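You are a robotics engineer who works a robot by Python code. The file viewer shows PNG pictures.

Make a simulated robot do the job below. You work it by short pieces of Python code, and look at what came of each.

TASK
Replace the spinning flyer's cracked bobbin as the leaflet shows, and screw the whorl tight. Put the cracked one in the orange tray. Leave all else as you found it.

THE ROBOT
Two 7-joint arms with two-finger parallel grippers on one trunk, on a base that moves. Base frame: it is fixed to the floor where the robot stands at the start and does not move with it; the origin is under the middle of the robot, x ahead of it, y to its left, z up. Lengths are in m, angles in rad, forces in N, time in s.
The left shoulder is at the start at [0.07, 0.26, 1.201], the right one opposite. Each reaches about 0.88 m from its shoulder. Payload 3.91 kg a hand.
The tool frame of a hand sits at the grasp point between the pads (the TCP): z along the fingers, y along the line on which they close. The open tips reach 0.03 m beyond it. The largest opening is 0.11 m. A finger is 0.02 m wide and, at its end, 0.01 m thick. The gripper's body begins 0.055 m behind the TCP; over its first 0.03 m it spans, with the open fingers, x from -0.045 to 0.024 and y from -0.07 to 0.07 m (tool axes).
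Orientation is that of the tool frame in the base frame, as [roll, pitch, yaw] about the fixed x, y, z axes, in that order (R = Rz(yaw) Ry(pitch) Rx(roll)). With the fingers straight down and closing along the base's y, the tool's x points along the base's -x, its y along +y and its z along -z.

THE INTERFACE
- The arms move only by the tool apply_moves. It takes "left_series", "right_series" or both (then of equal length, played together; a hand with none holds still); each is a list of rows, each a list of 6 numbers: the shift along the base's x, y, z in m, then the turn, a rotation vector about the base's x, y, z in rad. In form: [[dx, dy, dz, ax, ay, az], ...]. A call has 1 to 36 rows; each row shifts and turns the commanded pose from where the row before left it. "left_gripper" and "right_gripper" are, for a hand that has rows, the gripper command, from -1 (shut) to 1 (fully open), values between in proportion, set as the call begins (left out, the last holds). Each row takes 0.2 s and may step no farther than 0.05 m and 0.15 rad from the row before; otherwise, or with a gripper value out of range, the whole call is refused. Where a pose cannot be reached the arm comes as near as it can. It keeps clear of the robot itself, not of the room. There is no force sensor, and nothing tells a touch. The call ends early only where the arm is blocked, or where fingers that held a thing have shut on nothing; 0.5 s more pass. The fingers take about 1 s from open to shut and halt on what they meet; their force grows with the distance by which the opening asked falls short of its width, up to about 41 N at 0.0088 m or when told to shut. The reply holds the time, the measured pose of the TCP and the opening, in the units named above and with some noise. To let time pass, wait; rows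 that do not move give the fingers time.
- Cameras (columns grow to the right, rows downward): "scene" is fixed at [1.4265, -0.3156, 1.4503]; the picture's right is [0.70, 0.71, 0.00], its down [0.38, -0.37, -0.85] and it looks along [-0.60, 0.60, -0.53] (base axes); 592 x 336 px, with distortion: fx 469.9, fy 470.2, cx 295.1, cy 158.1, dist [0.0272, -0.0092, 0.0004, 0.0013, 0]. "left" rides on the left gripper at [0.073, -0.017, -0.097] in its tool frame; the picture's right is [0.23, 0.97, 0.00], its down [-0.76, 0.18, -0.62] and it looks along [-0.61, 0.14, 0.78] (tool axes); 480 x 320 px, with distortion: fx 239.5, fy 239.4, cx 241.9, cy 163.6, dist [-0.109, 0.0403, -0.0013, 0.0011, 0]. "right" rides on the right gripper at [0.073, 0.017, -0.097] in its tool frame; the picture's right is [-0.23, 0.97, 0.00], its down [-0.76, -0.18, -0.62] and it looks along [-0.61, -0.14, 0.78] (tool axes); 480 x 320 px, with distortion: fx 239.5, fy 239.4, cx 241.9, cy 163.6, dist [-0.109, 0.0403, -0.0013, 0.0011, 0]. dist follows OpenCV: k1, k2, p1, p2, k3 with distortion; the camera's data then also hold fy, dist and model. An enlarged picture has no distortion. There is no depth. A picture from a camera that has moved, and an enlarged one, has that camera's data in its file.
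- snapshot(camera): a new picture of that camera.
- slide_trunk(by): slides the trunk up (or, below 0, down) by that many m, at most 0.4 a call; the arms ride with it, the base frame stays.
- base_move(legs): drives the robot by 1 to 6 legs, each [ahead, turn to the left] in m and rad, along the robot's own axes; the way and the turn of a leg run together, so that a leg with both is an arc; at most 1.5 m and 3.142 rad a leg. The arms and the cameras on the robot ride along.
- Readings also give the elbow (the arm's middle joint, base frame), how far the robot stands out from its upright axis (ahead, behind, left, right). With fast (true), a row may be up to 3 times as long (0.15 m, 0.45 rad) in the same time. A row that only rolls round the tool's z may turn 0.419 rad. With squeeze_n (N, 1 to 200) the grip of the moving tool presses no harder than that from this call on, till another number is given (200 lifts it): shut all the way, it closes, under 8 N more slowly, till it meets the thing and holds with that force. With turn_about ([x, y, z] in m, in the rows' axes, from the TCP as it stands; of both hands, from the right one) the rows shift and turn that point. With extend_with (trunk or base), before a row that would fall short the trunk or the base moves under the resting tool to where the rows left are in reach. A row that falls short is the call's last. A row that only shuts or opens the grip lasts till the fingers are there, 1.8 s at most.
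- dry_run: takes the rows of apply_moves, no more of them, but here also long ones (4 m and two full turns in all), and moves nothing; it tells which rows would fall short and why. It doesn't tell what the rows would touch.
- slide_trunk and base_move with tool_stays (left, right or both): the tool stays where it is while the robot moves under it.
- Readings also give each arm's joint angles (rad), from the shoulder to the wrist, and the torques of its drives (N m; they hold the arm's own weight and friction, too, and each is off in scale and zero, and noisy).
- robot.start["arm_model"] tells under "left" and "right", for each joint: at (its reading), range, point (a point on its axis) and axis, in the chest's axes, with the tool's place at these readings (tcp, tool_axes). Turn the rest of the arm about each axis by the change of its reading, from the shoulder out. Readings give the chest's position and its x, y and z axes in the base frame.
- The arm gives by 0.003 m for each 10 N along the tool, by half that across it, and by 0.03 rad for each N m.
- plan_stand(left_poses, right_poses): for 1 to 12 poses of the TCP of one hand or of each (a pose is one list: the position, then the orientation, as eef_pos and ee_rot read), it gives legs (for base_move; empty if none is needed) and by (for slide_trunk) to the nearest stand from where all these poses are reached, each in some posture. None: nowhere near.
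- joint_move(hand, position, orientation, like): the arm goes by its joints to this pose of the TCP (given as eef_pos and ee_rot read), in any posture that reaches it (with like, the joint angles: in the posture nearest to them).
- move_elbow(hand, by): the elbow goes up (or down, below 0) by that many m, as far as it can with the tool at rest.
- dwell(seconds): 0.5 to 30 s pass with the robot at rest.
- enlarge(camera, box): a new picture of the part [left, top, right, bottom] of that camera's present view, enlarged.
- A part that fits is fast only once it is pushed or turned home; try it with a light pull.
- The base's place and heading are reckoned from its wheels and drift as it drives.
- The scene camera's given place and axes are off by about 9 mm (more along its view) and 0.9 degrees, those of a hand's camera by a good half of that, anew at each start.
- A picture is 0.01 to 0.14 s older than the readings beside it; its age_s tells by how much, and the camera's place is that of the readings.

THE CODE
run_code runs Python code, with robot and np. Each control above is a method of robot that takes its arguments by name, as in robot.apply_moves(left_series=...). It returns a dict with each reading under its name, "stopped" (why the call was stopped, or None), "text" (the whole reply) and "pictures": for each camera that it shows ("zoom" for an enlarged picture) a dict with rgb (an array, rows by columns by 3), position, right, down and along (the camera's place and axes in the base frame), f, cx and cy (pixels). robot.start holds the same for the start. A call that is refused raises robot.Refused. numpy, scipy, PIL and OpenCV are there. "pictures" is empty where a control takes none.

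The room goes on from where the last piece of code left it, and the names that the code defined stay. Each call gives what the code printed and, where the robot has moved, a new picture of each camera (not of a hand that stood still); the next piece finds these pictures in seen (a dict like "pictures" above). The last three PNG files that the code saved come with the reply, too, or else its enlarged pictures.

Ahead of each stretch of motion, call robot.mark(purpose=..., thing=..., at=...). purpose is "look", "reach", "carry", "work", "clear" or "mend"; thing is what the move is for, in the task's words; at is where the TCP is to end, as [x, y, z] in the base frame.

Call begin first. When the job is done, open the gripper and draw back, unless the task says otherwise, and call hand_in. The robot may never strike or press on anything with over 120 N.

Request:
begin()

```text
The code runs in /workdir/runs/start0.
t: 0.0
left_eef_pos: [0.4177, 0.4765, 1.0096]
left_ee_rot: [-3.141, 0.0, -3.141]
left_grip_width: 0.1098
left_joint angles: [-0.531, 2.271, 0.188, 2.046, -0.902, 0.328, 2.423]
left_joint torques: [13.4, 16.11, 4.01, -3.52, -0.08, 0.09, 0.24]
left_elbow: [0.223, 0.5468, 1.4016]
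right_eef_pos: [0.4574, -0.0058, 1.1712]
right_ee_rot: [3.141, -0.001, -3.14]
right_grip_width: 0.1102
right_joint angles: [2.428, -0.01, -2.0, 1.689, -1.018, 0.801, -2.974]
right_joint torques: [18.28, 5.07, 5.26, -5.24, -0.01, -0.07, -0.08]
right_elbow: [0.329, -0.2281, 1.4778]
trunk travel left (down, up): [-0.711, 0.229]
robot x, y, heading: [0.0049, -0.0019, -0.001]
stands out: [0.505, 0.284, 0.629, 0.325]
chest position: [-0.0, 0.0003, 1.2021]
chest axes: [[1.0, 0.0, -0.0002], [0.0, 1.0, -0.0002], [0.0002, 0.0002, 1.0]]
at 0 s; pictures: scene, right, left
```

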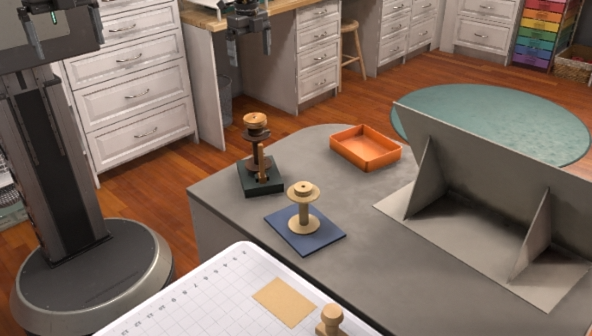

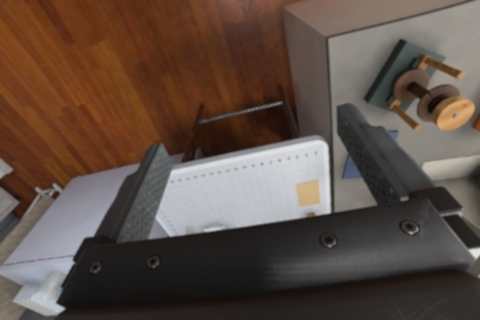

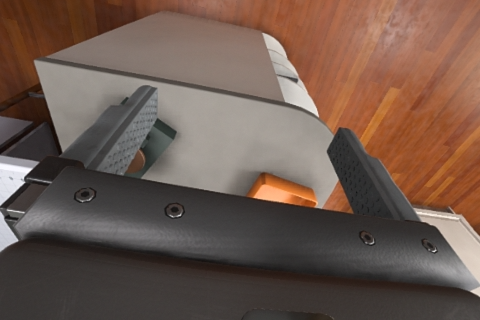

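```python
import json
print(robot.start.keys())
print(robot.start['arm_model'])
for k,v in robot.start['pictures'].items():
    print(k,{a:b for a,b in v.items() if a!='rgb'})
r=robot.enlarge(camera='scene',box=[215,100,315,200])
print(r['text'])
print({a:b for a,b in r['pictures']['zoom'].items() if a!='rgb'}, r['pictures']['zoom']['rgb'].shape)
z1=r['pictures']['zoom']
r=robot.enlarge(camera='scene',box=[255,165,355,265]); z2=r['pictures']['zoom']
r=robot.enlarge(camera='right',box=[360,30,480,150]); z3=r['pictures']['zoom']
```

```text
dict_keys(['stopped', 'text', 't', 'left_eef_pos', 'left_ee_rot', 'left_grip_width', 'left_joint angles', 'left_joint torques', 'left_elbow', 'right_eef_pos', 'right_ee_rot', 'right_grip_width', 'right_joint angles', 'right_joint torques', 'right_elbow', 'trunk travel left (down, up)', 'robot x, y, heading', 'stands out', 'chest position', 'chest axes', 'pictures', 'arm_model'])
{'left': {'at': [-0.53128, 2.27155, 0.18902, 2.04622, -0.90199, 0.32865, 2.42182], 'range': [[-1.15192, 2.96706], [-0.40143, 2.56563], [-2.56563, 2.56563], [0.03491, 2.51327], [-1.46608, 1.46608], [-2.00713, 2.00713], [-3.00197, 3.00197]], 'point': [[0.0698, 0.1875, 0.0001], [0.0698, 0.2599, 0.0001], [0.1069, 0.3466, 0.0633], [0.2219, 0.5453, 0.199], [0.399, 0.4585, 0.0728], [0.4179, 0.475, -0.0006], [0.4179, 0.4751, -0.0556]], 'axis': [[0.0, -1.0, -0.0002], [0.8622, 0.0001, -0.5066], [-0.3266, -0.7643, -0.5561], [-0.2184, 0.6334, -0.7423], [-0.7114, -0.6241, -0.3233], [-0.6595, 0.7517, 0.0001], [-0.0003, -0.0004, 1.0]], 'slides': [False, False, False, False, False, False, False], 'tcp': [0.4179, 0.4751, -0.1906], 'tool_axes': [[-1.0, -0.0004, -0.0003], [-0.0004, 1.0, 0.0004], [0.0003, 0.0004, -1.0]]}, 'right': {'at': [2.4281, -0.01012, -2.00015, 1.68878, -1.01683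, 0.80058, -2.97334], 'range': [[-1.15192, 2.96706], [-0.40143, 2.56563], [-2.56563, 2.56563], [0.03491, 2.51327], [-1.46608, 1.46608], [-2.00713, 2.00713], [-3.00197, 3.00197]], 'point': [[0.0698, -0.1881, 0.0], [0.0698, -0.2604, 0.0], [0.1441, -0.2593, 0.0859], [0.327, -0.2285, 0.2775], [0.4015, -0.0156, 0.2148], [0.4564, -0.0062, 0.1608], [0.4564, -0.0062, 0.1058]], 'axis': [[0.0, -1.0, -0.0002], [0.7562, 0.0001, -0.6543], [0.6543, 0.0099, 0.7562], [-0.6903, 0.4161, 0.5918], [0.6861, 0.1169, 0.7181], [-0.1679, 0.9858, -0.0001], [0.0004, 0.0, -1.0]], 'slides': [False, False, False, False, False, False, False], 'tcp': [0.4565, -0.0062, -0.0292], 'tool_axes': [[-1.0, -0.0004, -0.0004], [-0.0004, 1.0, 0.0], [0.0004, 0.0, -1.0]]}}
scene {'position': array([ 1.4265, -0.3156,  1.4503]), 'right': array([0.7025, 0.7117, 0.    ]), 'down': array([ 0.3778, -0.3729, -0.8475]), 'along': array([-0.6031,  0.5953, -0.5308]), 'f': 469.9, 'cx': 295.1, 'cy': 158.1, 'fy': 470.2, 'dist': array([ 0.0272, -0.0092,  0.0004,  0.0013,  0.    ]), 'model': 'radial', 'age_s': 0.043}
right {'position': array([0.3838, 0.0113, 1.2691]), 'right': array([2.273e-01, 9.738e-01, 2.000e-04]), 'down': array([ 0.7618, -0.1779,  0.6227]), 'along': array([ 0.6065, -0.1413, -0.7823]), 'f': 239.5, 'cx': 241.9, 'cy': 163.6, 'fy': 239.4, 'dist': array([-0.109 ,  0.0403, -0.0013,  0.0011,  0.    ]), 'model': 'radial', 'age_s': 0.02}
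left {'position': array([0.3459, 0.4587, 1.1074]), 'right': array([-2.285e-01,  9.735e-01, -1.000e-04]), 'down': array([0.7617, 0.179 , 0.6227]), 'along': array([ 0.6063,  0.1422, -0.7824]), 'f': 239.5, 'cx': 241.9, 'cy': 163.6, 'fy': 239.4, 'dist': array([-0.109 ,  0.0403, -0.0013,  0.0011,  0.    ]), 'model': 'radial', 'age_s': 0.028}
3.35 times; it has an f, cx and cy of its own
{'position': array([ 1.4265, -0.3156,  1.4503]), 'right': array([0.7025, 0.7117, 0.    ]), 'down': array([ 0.3778, -0.3729, -0.8475]), 'along': array([-0.6031,  0.5953, -0.5308]), 'f': 1572.8, 'cx': 396.7, 'cy': 194.2, 'age_s': 0.043} (335, 592, 3)
at 0 s; pictures: 002_zoom.png, 003_zoom.png, 004_zoom.png
```

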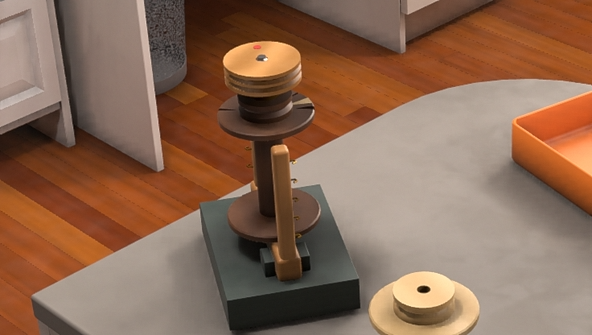

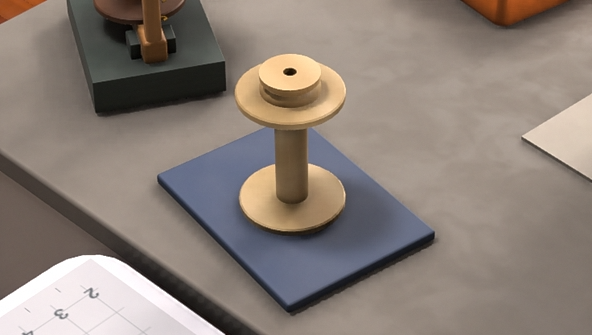

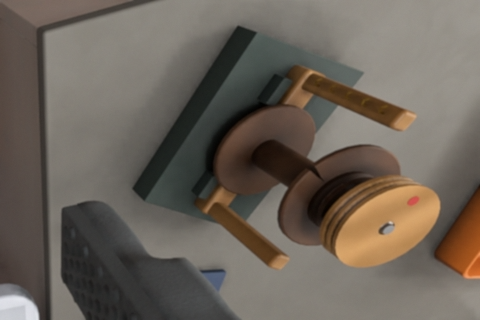

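```python
import cv2
from PIL import Image
from scipy.spatial.transform import Rotation as Rot
def ray(p,u,v):
    if 'dist' in p:
        K=np.array([[p['f'],0,p['cx']],[0,p['fy'],p['cy']],[0,0,1]])
        x,y=cv2.undistortPoints(np.array([[[u,v]]],float),K,np.array(p['dist']))[0,0]
    else:
        x,y=(u-p['cx'])/p['f'],(v-p['cy'])/p['f']
    d=np.array(p['along'])+x*np.array(p['right'])+y*np.array(p['down'])
    return np.array(p['position']),d/np.linalg.norm(d)
def onz(p,u,v,z):
    o,d=ray(p,u,v); return o+d*(z-o[2])/d[2]
def tri(obs):
    A=np.zeros((3,3));b=np.zeros(3)
    for p,u,v in obs:
        o,d=ray(p,u,v);M=np.eye(3)-np.outer(d,d);A+=M;b+=M@o
    X=np.linalg.solve(A,b)
    res=[np.linalg.norm(np.cross(X-ray(p,u,v)[0],ray(p,u,v)[1])) for p,u,v in obs]
    return X.round(4),np.round(res,4)
def proj(p,X):
    d=np.array(X)-p['position']
    c=np.array([d@p['right'],d@p['down'],d@p['along']])
    if 'dist' in p:
        K=np.array([[p['f'],0,p['cx']],[0,p['fy'],p['cy']],[0,0,1]])
        return cv2.projectPoints(c[None],np.zeros(3),np.zeros(3),K,np.array(p['dist']))[0][0,0]
    return np.array([p['cx']+p['f']*c[0]/c[2],p['cy']+p['f']*c[1]/c[2]])
np.set_printoptions(precision=4,suppress=True)
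S0=robot.start['pictures']['scene'];R0=robot.start['pictures']['right'];L0=robot.start['pictures']['left']
print('shaft top',tri([(z1,262,58),(z3,387,228)]))
print('red',tri([(z1,257,47),(z3,413,201)]))
print('arm near',tri([(z1,280,148),(z3,281,261)]))
print('table corner',tri([(z1,33,296),(z3,42,29),(L0,35,60)]))
print('base corner',tri([(z1,200,203),(z3,256,31)]))
print('base corner',tri([(z1,320,185),(z3,364,72)]))
print('base corner',tri([(z1,227,303),(z3,146,198)]))
r=robot.enlarge(camera='scene',box=[225,105,287,161]); z4=r['pictures']['zoom']
r=robot.enlarge(camera='scene',box=[225,145,287,201]); z5=r['pictures']['zoom']
r=robot.enlarge(camera='scene',box=[360,80,592,320]); z6=r['pictures']['zoom']
```

```text
shaft top (array([0.6341, 0.3259, 0.9266]), array([0.0046, 0.0046]))
red (array([0.6176, 0.3353, 0.9263]), array([0.0045, 0.0045]))
arm near (array([0.6796, 0.3003, 0.8804]), array([0.0052, 0.0052]))
table corner (array([0.5141, 0.1696, 0.7338]), array([0.0135, 0.0068, 0.0086]))
base corner (array([0.5476, 0.3207, 0.764 ]), array([0.0074, 0.0074]))
base corner (array([0.5974, 0.4083, 0.7653]), array([0.0064, 0.0064]))
base corner (array([0.6691, 0.2506, 0.7645]), array([0.0056, 0.0056]))
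at 0 s; pictures: 005_zoom.png, 006_zoom.png, 007_zoom.png
```

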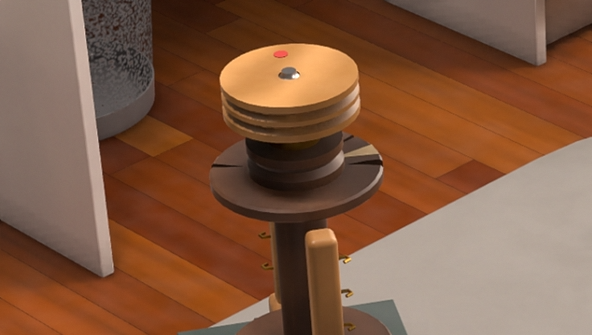

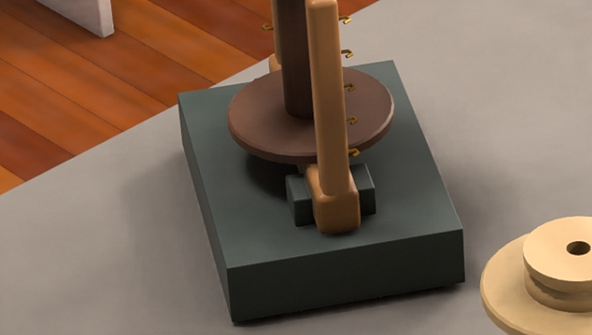

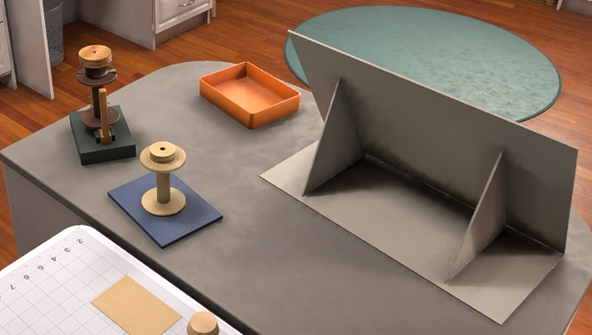

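```python
zt=0.735
for n,(u,v) in dict(plateL=(260,176),plateR=(502,324),plateRB=(565,254),gussetfootL=(303,195),gussetcornerL=(363,156),gussetfootR=(447,283),gcR=(506,225),trayA=(251,128),trayB=(299,110),trayC=(201,96),matL=(108,193),matF=(162,248),matR=(223,219),bob=(163,203)).items():
    print(n,onz(z6,u,v,zt))
for z in (0.9,0.95,1.0,1.05):
    print(z,onz(z6,289,31,z),onz(z6,577,150,z),onz(z6,339,79,z),onz(z6,501,152,z))
for u,v in [(187,189),(305,127),(335,123),(590,232),(392,335),(246,241),(100,335)]:
    print((u,v),onz(S0,u,v,zt))
Image.fromarray(S0['rgb']).resize((1184,672),Image.LANCZOS).save('a.png')
Image.fromarray(R0['rgb']).resize((1200,800),Image.LANCZOS).save('b.png')
Image.fromarray(L0['rgb']).resize((1200,800),Image.LANCZOS).save('c.png')
```

```text
plateL [0.9064 0.4666 0.735 ]
plateR [1.3333 0.4395 0.735 ]
plateRB [1.3486 0.6419 0.735 ]
gussetfootL [0.9896 0.4766 0.735 ]
gussetcornerL [1.0029 0.6491 0.735 ]
gussetfootR [1.2488 0.458  0.735 ]
gcR [1.2605 0.6446 0.735 ]
trayA [0.8006 0.5762 0.735 ]
trayB [0.8284 0.6986 0.735 ]
trayC [0.6506 0.5977 0.735 ]
matL [0.7535 0.2449 0.735 ]
matF [0.9106 0.2164 0.735 ]
matR [0.9335 0.3337 0.735 ]
bob [0.8376 0.2929 0.735 ]
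0.9 [0.7859 0.6926 0.9   ] [1.3085 0.6579 0.9   ] [0.9569 0.596  0.9   ] [1.234  0.5754 0.9   ]
0.95 [0.8441 0.601  0.95  ] [1.3193 0.5695 0.95  ] [0.9995 0.5131 0.95  ] [1.2514 0.4944 0.95  ]
1.0 [0.9023 0.5094 1.    ] [1.33  0.481 1.   ] [1.0422 0.4303 1.    ] [1.2689 0.4135 1.    ]
1.05 [0.9605 0.4178 1.05  ] [1.3407 0.3926 1.05  ] [1.0849 0.3475 1.05  ] [1.2864 0.3325 1.05  ]
(187, 189) [0.5241 0.1811 0.735 ]
(305, 127) [0.5025 0.6411 0.735 ]
(335, 123) [0.5519 0.7301 0.735 ]
(590, 232) [1.3089 0.7413 0.735 ]
(392, 335) [1.1583 0.1919 0.735 ]
(246, 241) [0.785  0.1633 0.735 ]
(100, 335) [ 0.7918 -0.1787  0.735 ]
at 0 s; pictures: a.png, b.png, c.png
```

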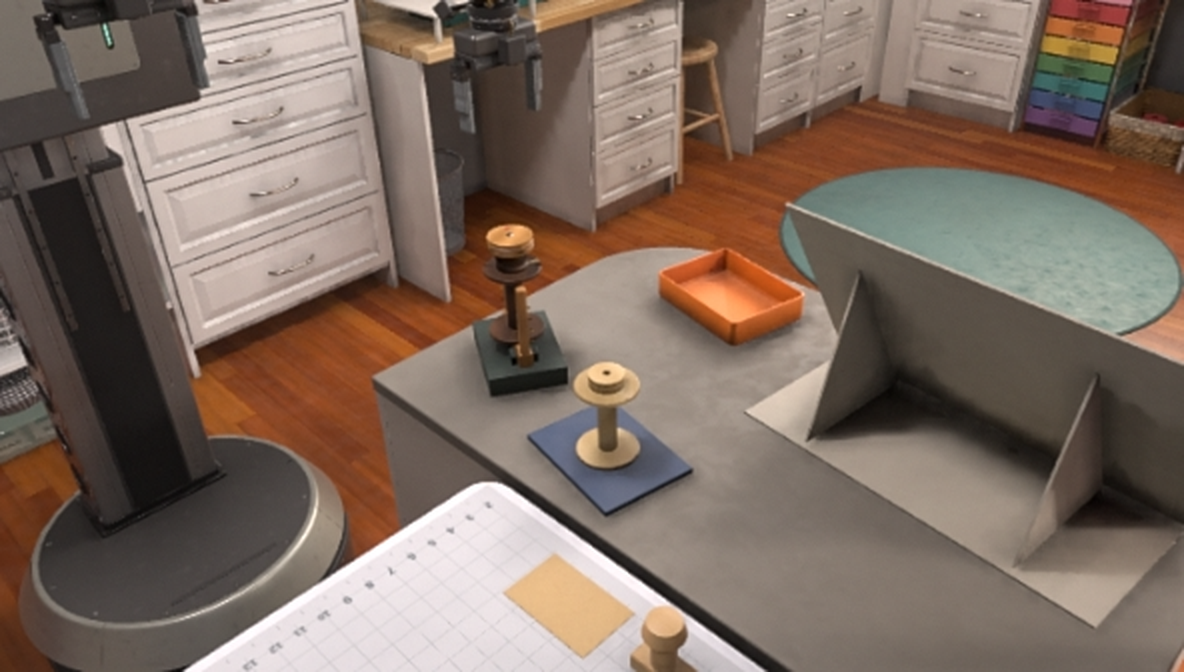

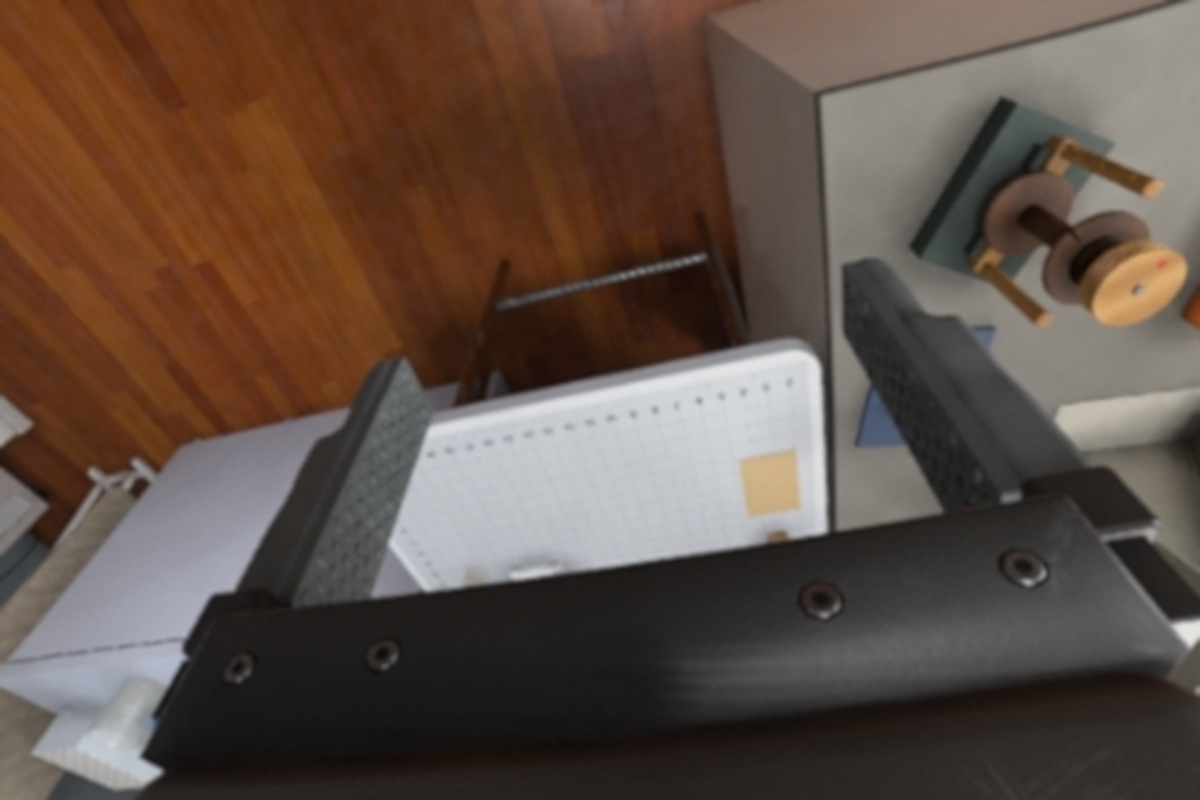

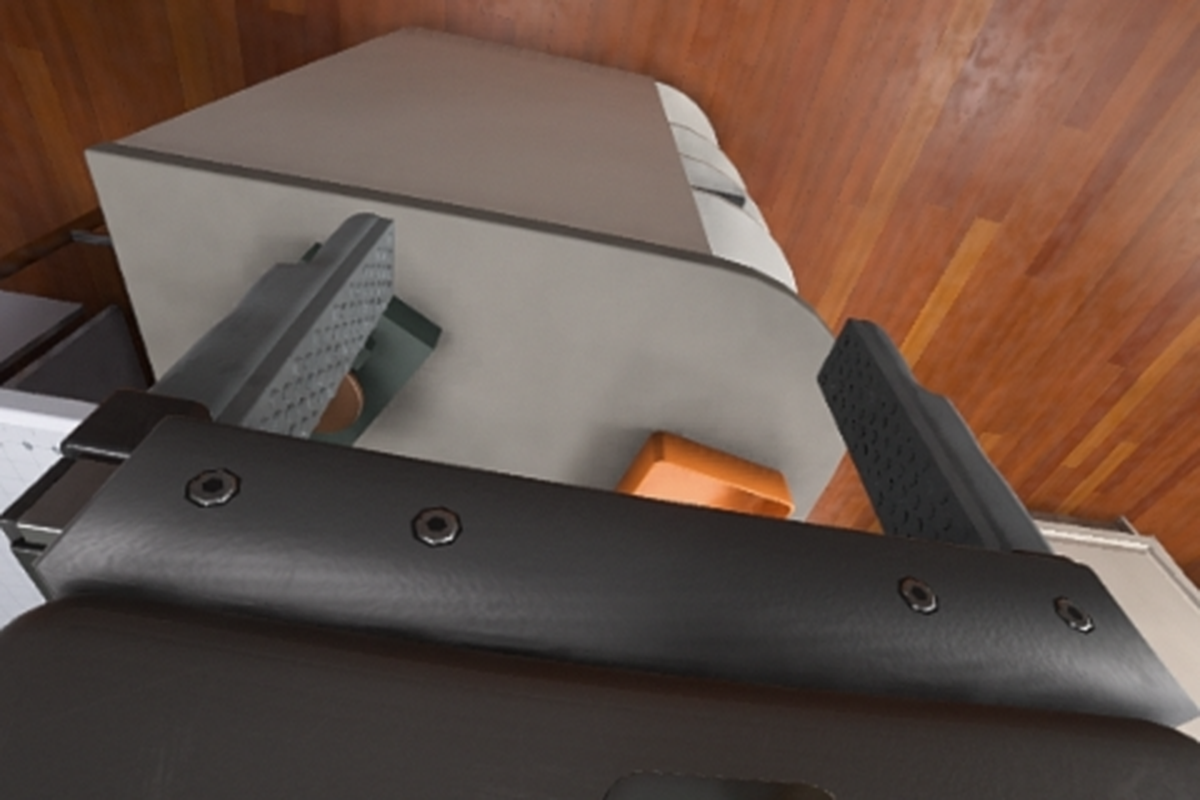

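```python
from scipy.optimize import least_squares
AM=robot.start['arm_model']
def fk(h,q,allpts=False):
    m=AM[h];R=np.eye(3);t=np.zeros(3);pts=[]
    for i in range(7):
        a=np.array(m['axis'][i]);a/=np.linalg.norm(a);p=np.array(m['point'][i])
        pts.append(R@p+t)
        Ri=Rot.from_rotvec(a*(q[i]-m['at'][i])).as_matrix()
        t=R@(p-Ri@p)+t;R=R@Ri
    P=R@np.array(m['tcp'])+t;Rt=R@np.array(m['tool_axes']).T
    return (P,Rt,np.array(pts)) if allpts else (P,Rt)
def ik(h,P,Rt,q0,w=0.003):
    rg=np.array(AM[h]['range'])
    def f(q):
        p,R=fk(h,q)
        return np.r_[p-P,0.3*Rot.from_matrix(R@Rt.T).as_rotvec(),w*(q-q0)*np.array([1,1,1,1,1,1,0.05])]
    s=least_squares(f,np.clip(q0,rg[:,0]+1e-3,rg[:,1]-1e-3),bounds=(rg[:,0],rg[:,1]))
    return s.x,np.linalg.norm(s.fun[:6])
def Rdown(yaw):  # yaw 0 = start orientation
    return Rot.from_euler('z',yaw).as_matrix()@np.diag([-1.,1,-1])
def tochest(P,R,st):
    x,y,th,z=st;Rb=Rot.from_euler('z',th).as_matrix()
    return Rb.T@(np.array(P)-[x,y,z]),Rb.T@R
for st in [(0.17,0.0,0,1.2),(0.17,0.12,0,1.2),(0.17,0.18,0,1.2),(0.17,0.1,0.2,1.2),(0.17,0.15,0.15,1.2),(0.17,0.25,0,1.2)]:
    print(st)
    for h,n,P,yw in [('right','whorl',(0.63,0.33,0.94),0.8),('right','whorlup',(0.63,0.33,1.0),0.8),('left','bob',(0.63,0.33,0.92),0),('left','bobup',(0.63,0.33,1.09),0),('left','new',(0.835,0.29,0.87),0),('left','tray',(0.74,0.645,0.87),0)]:
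        q0=np.array(AM[h]['at']);
        best=None
        for q7 in (-2,0,2):
            q0[6]=q7
            q,e=ik(h,*tochest(P,Rdown(yw),st),q0)
            if best is None or e<best[1]-1e-4: best=(q,e)
        print('  ',h,n,best[0].round(2),round(best[1],4))
# base outline from scene
for u,v in [(172,262),(160,296),(130,316),(10,290)]:
    print(onz(S0,u,v,0.1),onz(S0,u,v,0.2))
for u,v in [(35,60),(285,103),(318,116),(332,134),(335,185),(322,208)]:
    print(onz(L0,u,v,0.735))
print(onz(L0,161,11,0),onz(L0,262,33,0),onz(R0,284,8,0))
print(onz(R0,328,37,0.735),onz(R0,470,2,0.735))
```

```text
(0.17, 0.0, 0, 1.2)
   right whorl [ 1.6  -0.4  -1.63  1.17 -1.22  0.03  2.35] 0.1378
   right whorlup [ 1.79 -0.4  -1.67  1.21 -1.17  0.21  2.46] 0.1366
   left bob [-0.98  2.57  0.46  2.07 -0.7   0.12  2.83] 0.0
   left bobup [-0.57  2.57  0.52  2.07 -0.88  0.53  2.81] 0.0
   left new [-1.15  2.57  0.64  1.59 -0.69  0.27  2.6 ] 0.1068
   left tray [-1.15  2.45 -0.09  1.17 -0.21  0.67  2.32] 0.0367
(0.17, 0.12, 0, 1.2)
   right whorl [ 1.64 -0.4  -1.65  1.15 -1.39  0.09  2.33] 0.048
   right whorlup [ 1.82 -0.4  -1.69  1.19 -1.35  0.28  2.4 ] 0.047
   left bob [-1.15  2.57  0.9   2.11 -0.95  0.09  3.  ] 0.0368
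   left bobup [-1.07  2.57  1.4   2.03 -1.47  0.43  3.  ] 0.0092
   left new [-1.15  2.57  0.78  1.74 -0.7   0.19  2.73] 0.161
   left tray [-1.15  2.57  0.06  1.35 -0.32  0.55  2.45] 0.0085
(0.17, 0.18, 0, 1.2)
   right whorl [ 1.67 -0.4  -1.7   1.13 -1.45  0.15  2.31] 0.0041
   right whorlup [ 1.85 -0.4  -1.74  1.18 -1.4   0.34  2.36] 0.0033
   left bob [-1.15  2.57  0.95  2.12 -0.91  0.1   3.  ] 0.0795
   left bobup [-1.15  2.57  1.52  2.02 -1.47  0.41  3.  ] 0.0525
   left new [-1.15  2.57  0.84  1.8  -0.69  0.16  2.8 ] 0.1943
   left tray [-1.15  2.57  0.24  1.45 -0.49  0.45  2.47] 0.007
(0.17, 0.1, 0.2, 1.2)
   right whorl [ 1.73 -0.4  -1.85  1.04 -1.35  0.29  2.43] 0.0014
   right whorlup [ 1.9  -0.4  -1.89  1.09 -1.3   0.47  2.48] 0.0012
   left bob [-1.15  2.57  0.98  2.09 -0.91  0.1   2.83] 0.0958
   left bobup [-1.15  2.57  1.5   2.01 -1.42  0.36  2.85] 0.0669
   left new [-1.15  2.57  0.88  1.81 -0.66  0.14  2.62] 0.2394
   left tray [-1.15  2.57  0.41  1.39 -0.58  0.43  2.25] 0.0744
(0.17, 0.15, 0.15, 1.2)
   right whorl [ 1.97 -0.38 -2.19  1.37 -0.87  0.5   2.74] 0.0
   right whorlup [ 2.09 -0.36 -2.13  1.39 -0.9   0.6   2.73] 0.0
   left bob [-1.15  2.57  1.    2.14 -0.9   0.09  2.93] 0.1097
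   left bobup [-1.15  2.57  1.52  2.07 -1.37  0.36  2.98] 0.0805
   left new [-1.15  2.57  0.89  1.84 -0.67  0.14  2.7 ] 0.2436
   left tray [-1.15  2.57  0.43  1.45 -0.61  0.4   2.33] 0.0574
(0.17, 0.25, 0, 1.2)
   right whorl [ 1.99 -0.3  -2.16  1.55 -0.86  0.41  2.66] 0.0
   right whorlup [ 2.11 -0.27 -2.1   1.57 -0.89  0.51  2.66] 0.0
   left bob [-1.15  2.57  1.08  2.26 -0.93  0.05 -3.  ] 0.1303
   left bobup [-1.15  2.57  1.55  2.17 -1.32  0.36 -3.  ] 0.0977
   left new [-1.15  2.57  0.89  1.86 -0.67  0.13  2.86] 0.237
   left tray [-1.15  2.57  0.43  1.59 -0.63  0.32  2.54] 0.0177
[0.1026 0.2998 0.1   ] [0.2007 0.2543 0.2   ]
[0.2224 0.1743 0.1   ] [0.3115 0.138  0.2   ]
[0.2275 0.0524 0.1   ] [0.3163 0.0251 0.2   ]
[-0.1964 -0.2042  0.1   ] [-0.0762 -0.2124  0.2   ]
[0.5076 0.164  0.735 ]
[0.4924 0.5668 0.735 ]
[0.5015 0.6308 0.735 ]
[0.5292 0.6714 0.735 ]
[0.6463 0.7373 0.735 ]
[0.7224 0.7423 0.735 ]
[0.5103 0.1597 0.    ] [0.5013 0.5815 0.    ] [0.5228 0.1771 0.    ]
[0.5135 0.1632 0.735 ] [0.5088 0.4364 0.735 ]
at 0 s; pictures: none, as the robot has not moved
```

```python
rng=np.random.default_rng(0)
def ikall(h,P,R,n=14):
    rg=np.array(AM[h]['range']);mid=rg.mean(1);half=(rg[:,1]-rg[:,0])/2;out=[]
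    for k in range(n):
        q0=rng.uniform(rg[:,0],rg[:,1])
        def f(q):
            p,Rq=fk(h,q)
            return np.r_[p-P,0.3*Rot.from_matrix(Rq@R.T).as_rotvec(),0.004*((q-mid)/half)**3]
        s=least_squares(f,q0,bounds=(rg[:,0],rg[:,1]),max_nfev=40)
        if np.linalg.norm(s.fun[:6])<1e-3 and not any(np.abs(s.x-o).max()<0.3 for o in out): out.append(s.x)
    return out
import time
t0=time.time()
for st in [(0.16,0.15,0.2,1.2),(0.16,0.27,0.0,1.2)]:
    print(st)
    for h,n,P,yw in [('right','whorl',(0.63,0.33,0.94),0.8),('left','bob',(0.63,0.33,0.92),0),('left','bobup',(0.63,0.33,1.09),0),('left','new',(0.835,0.29,0.87),0),('left','tray',(0.74,0.645,0.87),0)]:
        for q in ikall(h,*tochest(P,Rdown(yw),st),n=6):
            print('  ',h,n,q.round(2),fk(h,q,True)[2][3].round(2))
print(time.time()-t0)
def rpy(R): return Rot.from_matrix(R).as_euler('xyz').tolist()
print(robot.plan_stand(left_poses=[[0.63,0.33,0.92]+rpy(Rdown(0)),[0.63,0.33,1.09]+rpy(Rdown(0)),[0.835,0.29,0.87]+rpy(Rdown(0)),[0.74,0.645,0.87]+rpy(Rdown(0))],right_poses=[[0.63,0.33,0.94]+rpy(Rdown(0.8))])['text'])
```

```text
(0.16, 0.15, 0.2, 1.2)
   right whorl [ 1.82 -0.26 -1.96  1.33 -1.18  0.34  2.58] [ 0.42 -0.13  0.08]
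   left bob [ 1.8   0.17 -1.99  1.76 -1.16  0.15  2.94] [0.44 0.3  0.07]
   left new [ 1.17 -0.34 -0.14  0.38 -0.28 -1.57  0.44] [ 0.41  0.13 -0.11]
   left tray [ 1.61  0.38 -2.15  0.75 -1.19  0.42  1.82] [ 0.43  0.38 -0.  ]
(0.16, 0.27, 0.0, 1.2)
   right whorl [ 1.84 -0.19 -1.96  1.53 -1.14  0.29  2.5 ] [ 0.43 -0.16  0.09]
   left new [ 1.14 -0.28 -0.08  0.45 -0.77 -1.63  1.05] [ 0.41  0.15 -0.12]
   left tray [ 1.68  0.68 -2.05  1.39 -1.18  0.15  2.29] [0.38 0.48 0.02]
1.9488420486450195
legs: [[0.0, 0.983], [0.2704, 0.0], [0.0, -0.983]]
by: -0.2
at 0 s; pictures: scene
```

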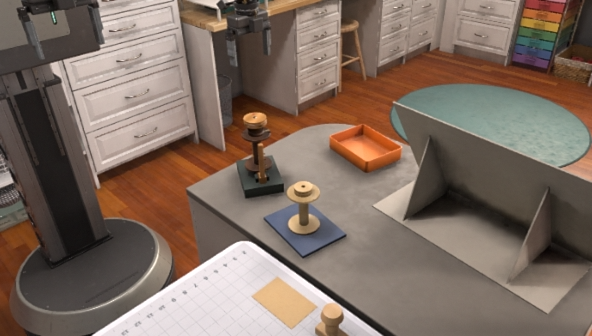

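```python
def _rod(a,t):
    K=np.array([[0,-a[2],a[1]],[a[2],0,-a[0]],[-a[1],a[0],0]]);return np.eye(3)+np.sin(t)*K+(1-np.cos(t))*K@K
MM={h:dict(ax=np.array(AM[h]['axis'])/np.linalg.norm(AM[h]['axis'],axis=1)[:,None],pt=np.array(AM[h]['point']),at=np.array(AM[h]['at']),rg=np.array(AM[h]['range']),tcp=np.array(AM[h]['tcp']),TA=np.array(AM[h]['tool_axes']).T) for h in AM}
def fk(h,q,allpts=False):
    m=MM[h];R=np.eye(3);t=np.zeros(3);pts=[]
    for i in range(7):
        p=m['pt'][i];pts.append(R@p+t)
        Ri=_rod(m['ax'][i],q[i]-m['at'][i]);t=R@(p-Ri@p)+t;R=R@Ri
    P=R@m['tcp']+t;Rt=R@m['TA']
    return (P,Rt,np.array(pts)) if allpts else (P,Rt)
def ikz(h,P,zax,seeds):
    rg=MM[h]['rg'][:6];mid=rg.mean(1);half=(rg[:,1]-rg[:,0])/2;best=(-1,None)
    for q0 in seeds:
        def f(q):
            p,Rq=fk(h,np.r_[q,0]);mg=np.minimum(q-rg[:,0],rg[:,1]-q)
            return np.r_[p-P,0.3*(Rq[:,2]-zax),0.01*np.exp(-mg*4)]
        s=least_squares(f,q0,bounds=(rg[:,0],rg[:,1]),max_nfev=30)
        e=np.linalg.norm(s.fun[:6]);mg=np.minimum(s.x-rg[:,0],rg[:,1]-s.x).min()
        sc=mg if e<1.5e-3 else -e
        if sc>best[0]: best=(sc,s.x)
    return best
seeds=[np.array([1.8,0.1,-1.9,1.5,-1.1,0.3]),np.array([1.0,0.1,-0.8,1.2,-0.9,-1.2])]
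t0=time.time()
for hw,hb,sts in [('right','left',[(0.17,y,th,z) for y,th in [(0.2,0),(0.25,0),(0.15,0.15),(0.35,-0.2)] for z in (1.0,1.1,1.2,1.3)]),('left','right',[(0.17,y,th,z) for y,th in [(0.48,0),(0.4,0.15),(0.3,0.35),(0.2,0.55)] for z in (1.0,1.1,1.2)])]:
  for st in sts:
    o=[]
    for h,P in [(hw,(0.63,0.33,0.94)),(hw,(0.63,0.33,0.99)),(hb,(0.63,0.33,0.92)),(hb,(0.63,0.33,1.09)),(hb,(0.835,0.29,0.87)),(hb,(0.74,0.645,0.87))]:
        p,R=tochest(P,Rdown(0),st);o.append(ikz(h,p,R[:,2],seeds)[0])
    print(hw,st,np.round(o,2))
print(time.time()-t0)
```

```text
right (0.17, 0.2, 0, 1.0) [ 0.03 -0.    0.45  0.27 -0.    0.17]
right (0.17, 0.2, 0, 1.1) [0.04 0.04 0.46 0.42 0.28 0.26]
right (0.17, 0.2, 0, 1.2) [0.03 0.04 0.44 0.46 0.26 0.35]
right (0.17, 0.2, 0, 1.3) [-0.   -0.    0.43  0.45  0.26  0.44]
right (0.17, 0.25, 0, 1.0) [ 0.17  0.16  0.48  0.29 -0.    0.21]
right (0.17, 0.25, 0, 1.1) [ 0.17  0.18  0.48  0.45 -0.    0.28]
right (0.17, 0.25, 0, 1.2) [0.16 0.17 0.45 0.48 0.17 0.36]
right (0.17, 0.25, 0, 1.3) [0.14 0.15 0.43 0.47 0.16 0.44]
right (0.17, 0.15, 0.15, 1.0) [0.07 0.04 0.45 0.3  0.09 0.16]
right (0.17, 0.15, 0.15, 1.1) [0.08 0.08 0.46 0.42 0.15 0.26]
right (0.17, 0.15, 0.15, 1.2) [0.07 0.08 0.44 0.46 0.16 0.34]
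right (0.17, 0.15, 0.15, 1.3) [ 0.06  0.07  0.43  0.45 -0.    0.42]
right (0.17, 0.35, -0.2, 1.0) [ 0.2   0.19  0.49  0.28 -0.    0.19]
right (0.17, 0.35, -0.2, 1.1) [0.2  0.2  0.48 0.45 0.25 0.26]
right (0.17, 0.35, -0.2, 1.2) [0.18 0.19 0.46 0.49 0.22 0.35]
right (0.17, 0.35, -0.2, 1.3) [0.16 0.17 0.43 0.48 0.23 0.45]
left (0.17, 0.48, 0, 1.0) [-0.01 -0.01  0.44  0.26  0.21 -0.05]
left (0.17, 0.48, 0, 1.1) [-0.   -0.01  0.44  0.4   0.31 -0.05]
left (0.17, 0.48, 0, 1.2) [-0.01 -0.    0.43  0.44  0.35 -0.05]
left (0.17, 0.4, 0.15, 1.0) [ 0.03 -0.    0.45  0.25  0.26 -0.06]
left (0.17, 0.4, 0.15, 1.1) [ 0.03  0.03  0.41  0.42  0.33 -0.05]
left (0.17, 0.4, 0.15, 1.2) [-0.    0.02  0.44  0.44  0.37 -0.06]
left (0.17, 0.3, 0.35, 1.0) [ 0.05  0.04  0.46  0.25  0.28 -0.06]
left (0.17, 0.3, 0.35, 1.1) [ 0.05  0.06  0.42  0.42  0.34 -0.06]
left (0.17, 0.3, 0.35, 1.2) [ 0.04  0.05  0.44  0.45  0.38 -0.05]
left (0.17, 0.2, 0.55, 1.0) [ 0.03 -0.    0.45  0.27  0.27 -0.07]
left (0.17, 0.2, 0.55, 1.1) [ 0.04  0.04  0.46  0.42  0.33 -0.05]
left (0.17, 0.2, 0.55, 1.2) [ 0.03  0.04  0.44  0.46  0.38 -0.05]
5.960176229476929
at 0 s; pictures: none, as the robot has not moved
```

```python
for u,v in [(196,142),(98,187),(224,150),(297,115),(366,78)]:
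    print((u,v),onz(S0,u,v,0))
print(onz(S0,212,31,0.75))
st=(0.175,0.265,-0.04,1.2)
# candidate reading pose: camera above the fingers, board seen between/above the tips
camL=np.array([0.073,-0.017,-0.097]);camR=np.array([0.073,0.017,-0.097])
B=np.array([1.125,0.575,0.87]);n=np.array([0.06,0.86,0.51])
def fakecam(h,P,R):
    s=-1 if h=='left' else 1
    base=L0 if h=='left' else R0
    c=dict(base);c['position']=np.array(P)+R@np.array([0.073,0.017*s,-0.097])
    c['right']=R@np.array([-0.228*s,0.9737,0]);c['down']=R@np.array([-0.7618,-0.1785*s,-0.6227]);c['along']=R@np.array([-0.6064,-0.1418*s,0.7824]);return c
corn=[(0.902,0.509,1.0),(1.33,0.481,1.0),(1.349,0.645,0.735),(0.92,0.67,0.735)]
def Raz(az,el,roll=0):
    # fingers point to azimuth az, el below horizontal; roll 0 = camera underneath/behind (as at start)
    return Rot.from_euler('z',az).as_matrix()@Rot.from_euler('y',-(np.pi/2-el)).as_matrix()@np.diag([-1.,1,-1])@Rot.from_euler('z',roll).as_matrix()
for P,az,el,ro in [((0.80,0.90,1.12),-0.8,0.85,0),((0.78,0.93,1.12),-0.85,0.8,0),((0.78,0.90,1.15),-0.8,0.9,0),((0.74,0.93,1.12),-0.8,0.8,0)]:
    R=Raz(az,el,ro);c=fakecam('left',P,R);d=c['position']-B
    print(P,[proj(c,x).round() for x in corn],np.degrees(np.arccos(d@n/np.linalg.norm(d))),np.linalg.norm(d))
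    for q in ikall('left',*tochest(P,R,st),n=14): print('    ',q.round(2),fk('left',q,True)[2][3].round(2))
```

```text
(196, 142) [-0.7821  1.0082 -0.    ]
(98, 187) [-0.7485  0.3685  0.    ]
(224, 150) [-0.5849  1.0725  0.    ]
(297, 115) [-0.6056  1.7083  0.    ]
(366, 78) [-0.68    2.5572  0.    ]
[-0.4952  1.006   0.75  ]
(0.8, 0.9, 1.12) [array([122., 114.]), array([239., 165.]), array([294.,  89.]), array([212., -22.])] 44.436411206392926 0.6407836255293616
     [ 2.07  0.91 -2.56  0.53 -0.86  1.28  0.89] [0.3  0.55 0.09]
     [-0.89  2.16  0.22  0.81 -0.08  1.21  1.55] [0.26 0.57 0.11]
     [ 1.62  0.7   0.37  0.26  1.01 -1.95 -2.42] [0.35 0.51 0.04]
(0.78, 0.93, 1.12) [array([136., 113.]), array([247., 158.]), array([301.,  83.]), array([216., -18.])] 43.915194971371534 0.6718551377810978
     [ 1.5   0.83  1.08  0.29 -0.72 -1.97 -0.97] [ 0.3   0.56 -0.  ]
     [-0.98  2.11  0.3   0.65 -0.04  1.37  1.49] [0.25 0.58 0.09]
     [ 1.55  0.76  0.52  0.36  0.69 -2.   -2.22] [0.33 0.53 0.02]
(0.78, 0.9, 1.15) [array([134., 114.]), array([242., 168.]), array([294.,  94.]), array([219., -11.])] 44.87869212018934 0.6687193659623264
     [-0.73  2.19  0.09  0.89 -0.18  1.22  1.5 ] [0.24 0.57 0.15]
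     [ 1.63  0.87  0.99  0.1  -1.15 -1.97 -0.45] [0.29 0.57 0.03]
     [ 1.77  0.72  0.18  0.09  1.15 -1.96 -2.56] [0.34 0.51 0.09]
(0.74, 0.93, 1.12) [array([142., 117.]), array([244., 159.]), array([296.,  88.]), array([223.,  -6.])] 46.87557602481368 0.6982546092650029
     [ 2.2   1.05 -2.57  0.62 -1.07  1.24  0.65] [0.25 0.58 0.1 ]
     [ 1.75  0.83  0.25  0.03  1.23 -1.99 -2.75] [0.31 0.54 0.07]
     [-0.64  2.05  0.05  0.95 -0.16  1.2   1.41] [0.2  0.6  0.12]
     [ 1.53  0.98  1.19  0.03 -1.24 -1.99 -0.46] [0.26 0.59 0.  ]
at 0 s; pictures: none, as the robot has not moved
```

```python
free=np.array([(2,2),(478,2),(478,200),(400,170),(345,122),(322,148),(345,205),(140,172),(162,110),(160,80),(135,82),(55,150),(2,150)],np.float32)
edge=[np.array(corn[i])*(1-t)+np.array(corn[(i+1)%4])*t for i in range(4) for t in (0,0.33,0.66)]
Rb=Rot.from_euler('z',st[2]).as_matrix();ob=np.array([st[0],st[1],st[3]])
rg=MM['left']['rg'];qn=np.array([1.8,0.3,-1.9,1.6,-1.0,0.2,2.0])
def f(q):
    p,R=fk('left',q);P=Rb@p+ob;R=Rb@R;c=fakecam('left',P,R);c.pop('dist');c['f']=232
    d=c['position']-B;mg=np.minimum(q-rg[:,0],rg[:,1]-q)
    ins=np.array([cv2.pointPolygonTest(free,tuple(map(float,proj(c,x))),True) for x in edge])
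    return np.r_[np.maximum(0,10-ins)*0.05,3*max(0,np.arccos(d@n/np.linalg.norm(d))-0.80)*3,np.maximum(0,0.25-mg)*3,0.05*(q-qn),10*max(0,1.05-P[2])]
for k in range(6):
    s=least_squares(f,np.clip(np.array([2.0,0.9,-2.2,0.7,-0.9,1.0,1.0])+rng.normal(0,0.3,7),rg[:,0]+.01,rg[:,1]-.01),bounds=(rg[:,0],rg[:,1]),diff_step=1e-3,max_nfev=80)
    p,R=fk('left',s.x);P=Rb@p+ob;R=Rb@R;c=fakecam('left',P,R);d=c['position']-B
    print(round(s.cost,4),s.x.round(2),P,np.round(rpy(R),3),R[:,2],[proj(c,x).round().tolist() for x in corn],np.degrees(np.arccos(d@n/np.linalg.norm(d))).round(),np.linalg.norm(d).round(2))
```

```text
0.3373 [ 2.04  0.95 -2.39  0.6  -1.22  1.24  1.09] [0.7714 0.8596 1.0978] [-2.617  0.58   2.958] [ 0.3744 -0.5792 -0.7241] [[128.0, 78.0], [203.0, 175.0], [286.0, 134.0], [280.0, 10.0]] 51.0 0.63
0.3373 [ 2.04  0.95 -2.39  0.6  -1.22  1.24  1.09] [0.7715 0.8595 1.0977] [-2.616  0.579  2.958] [ 0.3743 -0.5797 -0.7238] [[129.0, 78.0], [203.0, 175.0], [286.0, 134.0], [280.0, 10.0]] 51.0 0.63
0.0461 [ 1.79  0.89 -2.33  0.28 -0.3   1.76  2.21] [0.8079 0.8541 1.1307] [-2.157  0.416 -2.998] [ 0.3406 -0.7923 -0.5063] [[197.0, 13.0], [219.0, 147.0], [314.0, 146.0], [372.0, 16.0]] 48.0 0.61
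0.0545 [ 1.68  0.93 -2.35  0.27  0.05  1.75  2.15] [0.7931 0.8759 1.0802] [-2.393  0.582  2.986] [ 0.2926 -0.7349 -0.6118] [[154.0, 69.0], [223.0, 176.0], [314.0, 146.0], [314.0, 13.0]] 48.0 0.61
1.3578 [ 2.64  0.61 -2.34  0.55 -1.31  0.54  0.22] [0.7986 0.8311 1.4731] [2.245 0.125 1.768] [ 0.7812  0.077  -0.6195] [[53.0, 129.0], [184.0, 121.0], [158.0, 47.0], [12.0, 8.0]] 46.0 0.83
0.3373 [ 2.04  0.95 -2.39  0.6  -1.22  1.24  1.09] [0.7714 0.8596 1.0979] [-2.617  0.58   2.958] [ 0.3745 -0.579  -0.7242] [[128.0, 78.0], [203.0, 175.0], [286.0, 134.0], [280.0, 10.0]] 51.0 0.63
at 0 s; pictures: none, as the robot has not moved
```

```python
robot.mark(purpose='reach',thing='spinning flyer',at=[0.63,0.24,1.17])
dx,dy=0.175-0.005,0.265+0.002
a=np.arctan2(dy,dx)
r=robot.base_move(legs=[[0,a+0.001],[float(np.hypot(dx,dy)),0],[0,-a-0.04]])
print(r['text'])
```

```text
t: 7.5
left_eef_pos: [0.6061, 0.7324, 1.0096]
left_ee_rot: [-3.141, 0.0, 3.106]
left_grip_width: 0.1098
left_joint angles: [-0.531, 2.271, 0.188, 2.046, -0.902, 0.33, 2.421]
left_joint torques: [12.4, 15.46, 3.64, -3.16, 0.05, 0.14, 0.31]
left_elbow: [0.4116, 0.8059, 1.3999]
right_eef_pos: [0.6276, 0.2494, 1.1731]
right_ee_rot: [-3.14, -0.001, 3.106]
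right_grip_width: 0.1102
right_joint angles: [2.429, -0.01, -2.0, 1.688, -1.018, 0.803, -2.974]
right_joint torques: [18.65, 4.93, 5.02, -5.39, -0.13, -0.04, -0.07]
right_elbow: [0.4901, 0.0337, 1.4796]
trunk travel left (down, up): [-0.711, 0.229]
robot x, y, heading: [0.1697, 0.2721, -0.033]
stands out: [0.505, 0.284, 0.63, 0.325]
chest position: [0.1709, 0.2711, 1.2016]
chest axes: [[0.9994, -0.0356, 0.0001], [0.0356, 0.9994, -0.0008], [-0.0001, 0.0008, 1.0]]
at 8 s; pictures: scene, right, left
```

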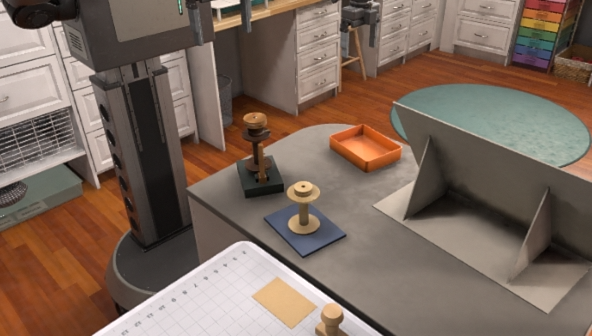

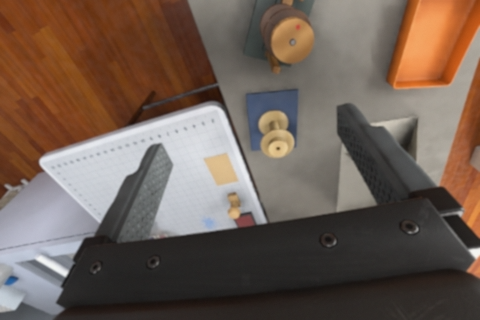

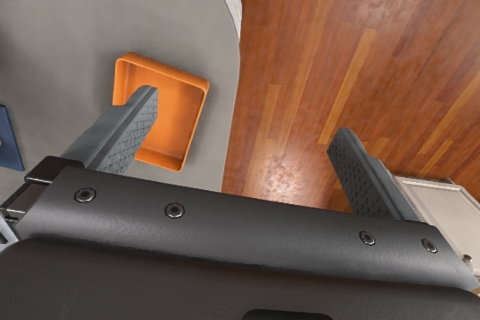

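```python
last=r
R1=seen['right'];L1=seen['left']
def zoom(cam,box): return robot.enlarge(camera=cam,box=[int(b) for b in box])['pictures']['zoom']
zR1a=zoom('right',[228,0,348,80]);zR1b=zoom('right',[215,85,335,165]);zL1=zoom('left',[70,40,280,180])
st=(0.1709,0.2711,-0.0356,1.2016);Rb=Rot.from_euler('z',st[2]).as_matrix();ob=np.array([st[0],st[1],st[3]])
Pl=np.array([0.795,0.852,1.13]);Rl=Rot.from_euler('xyz',[-2.18,0.416,-2.998]).as_matrix()
ql,e=ik('left',*tochest(Pl,Rl,st),np.array([1.79,0.89,-2.33,0.4,-0.3,1.76,2.21]));print(ql,e)
c=fakecam('left',Pl,Rl);print([proj(c,x).round().tolist() for x in corn])
q0=np.array(r['left_joint angles'])
for t in np.linspace(0,1,9):
    p,R,pts=fk('left',q0*(1-t)+ql*t,True);print(t,Rb@p+ob,Rb@pts[3]+ob,(Rb@R)[:,2])
```

```text
[ 1.9425  0.9584 -2.416   0.5399 -0.4606  1.5993  2.0796] 6.488488146620631e-05
[[194.0, 20.0], [216.0, 149.0], [309.0, 147.0], [365.0, 22.0]]
0.0 [0.605  0.7312 1.0108] [0.4119 0.8083 1.4005] [-0.0011 -0.0005 -1.    ]
0.125 [0.5946 0.8181 1.029 ] [0.3332 0.853  1.3801] [ 0.115  -0.1688 -0.9789]
0.25 [0.5776 0.8761 1.0137] [0.2793 0.885  1.3284] [ 0.2594 -0.3544 -0.8984]
0.375 [0.5754 0.9006 0.9758] [0.2615 0.9029 1.2625] [ 0.3834 -0.5202 -0.7631]
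0.5 [0.5983 0.8962 0.9372] [0.281  0.9067 1.2022] [ 0.4506 -0.6522 -0.6096]
0.625 [0.6436 0.8761 0.92  ] [0.3296 0.8978 1.1652] [ 0.4531 -0.7491 -0.4832]
0.75 [0.7011 0.8561 0.9405] [0.3921 0.8782 1.1629] [ 0.4097 -0.8097 -0.4202]
0.875 [0.7577 0.8477 1.0088] [0.4503 0.8508 1.1982] [ 0.3583 -0.8249 -0.4372]
1.0 [0.795 0.852 1.13 ] [0.4871 0.8179 1.2653] [ 0.3461 -0.7786 -0.5234]
at 8 s; pictures: 012_zoom.png, 013_zoom.png, 014_zoom.png
```

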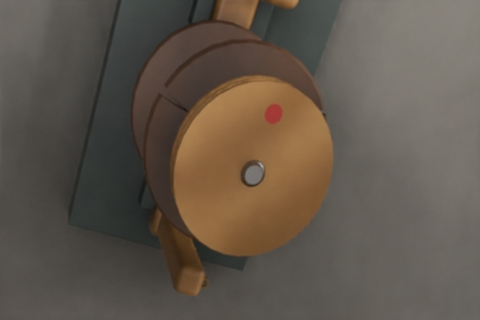

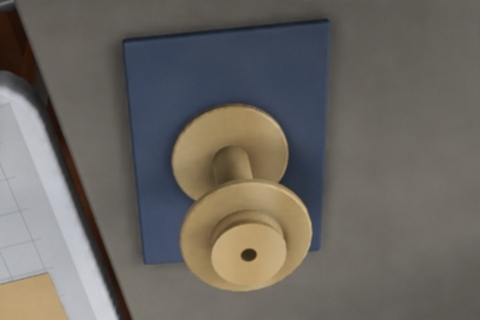

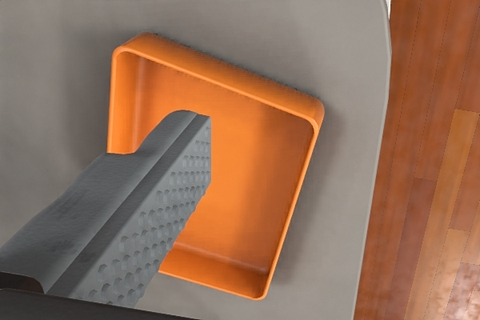

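```python
robot.mark(purpose='look',thing='leaflet',at=Pl.tolist())
try:
    r=robot.joint_move(hand='left',position=Pl.tolist(),orientation=rpy(Rl),like=ql.tolist());last=r
    print(r['text'])
except robot.Refused as e: print('refused',e)
```

```text
t: 13.5
left_eef_pos: [0.7941, 0.8516, 1.129]
left_ee_rot: [-2.175, 0.417, -2.995]
left_grip_width: 0.1098
left_joint angles: [1.939, 0.949, -2.412, 0.525, -0.511, 1.609, 2.033]
left_joint torques: [18.96, -10.39, 2.45, -4.46, 0.8, 0.47, 0.32]
left_elbow: [0.4911, 0.8173, 1.2638]
right_eef_pos: [0.6281, 0.2491, 1.173]
right_ee_rot: [3.141, -0.001, 3.106]
right_grip_width: 0.1102
right_joint angles: [2.429, -0.01, -2.0, 1.688, -1.018, 0.803, -2.974]
right_joint torques: [18.35, 5.27, 5.22, -5.28, -0.07, -0.03, -0.06]
right_elbow: [0.4901, 0.0337, 1.4796]
trunk travel left (down, up): [-0.711, 0.229]
robot x, y, heading: [0.1698, 0.272, -0.033]
stands out: [0.637, 0.284, 0.807, 0.325]
chest position: [0.1712, 0.2706, 1.2015]
chest axes: [[0.9994, -0.0348, -0.0002], [0.0348, 0.9994, -0.0004], [0.0002, 0.0004, 1.0]]
at 14 s; pictures: scene, left
```

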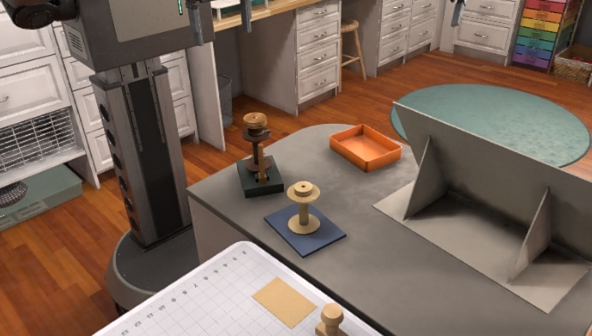

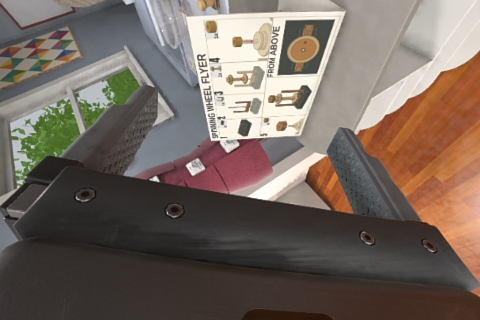

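```python
L2=seen['left']
tiles=[zoom('left',[x,y,x+81,y+54]) for x in (180,230,275) for y in (5,48,92)]
def nrm(p,u,v):
    o,d=ray(p,u,v);return [d@p['right']/(d@p['along']),d@p['down']/(d@p['along'])]
src=np.float32([nrm(L2,*x) for x in [(210,142),(185,15),(347,9),(302,137)]])
W,H=1800,1300
Hm=cv2.getPerspectiveTransform(np.float32([(0,0),(W,0),(W,H),(0,H)]),src)
acc=np.zeros((H,W,3));ws=np.zeros((H,W,1))
for tl in tiles:
    M=np.array([tl['right'],tl['down'],tl['along']])@np.array([L2['right'],L2['down'],L2['along']]).T
    K=np.array([[tl['f'],0,tl['cx']],[0,tl['f'],tl['cy']],[0,0,1]])
    T=K@Hm
    im=cv2.warpPerspective(tl['rgb'],T,(W,H),flags=cv2.INTER_CUBIC|cv2.WARP_INVERSE_MAP)
    h,w=tl['rgb'].shape[:2];wt=np.outer(np.hanning(h),np.hanning(w))**4
    wt=cv2.warpPerspective(wt,T,(W,H),flags=cv2.WARP_INVERSE_MAP)[...,None]
    acc+=im*wt;ws+=wt
leaf=(acc/np.maximum(ws,1e-30)).clip(0,255).astype(np.uint8)
Image.fromarray(leaf).save('leaf.png')
```

```text
at 14 s; pictures: leaf.png
```

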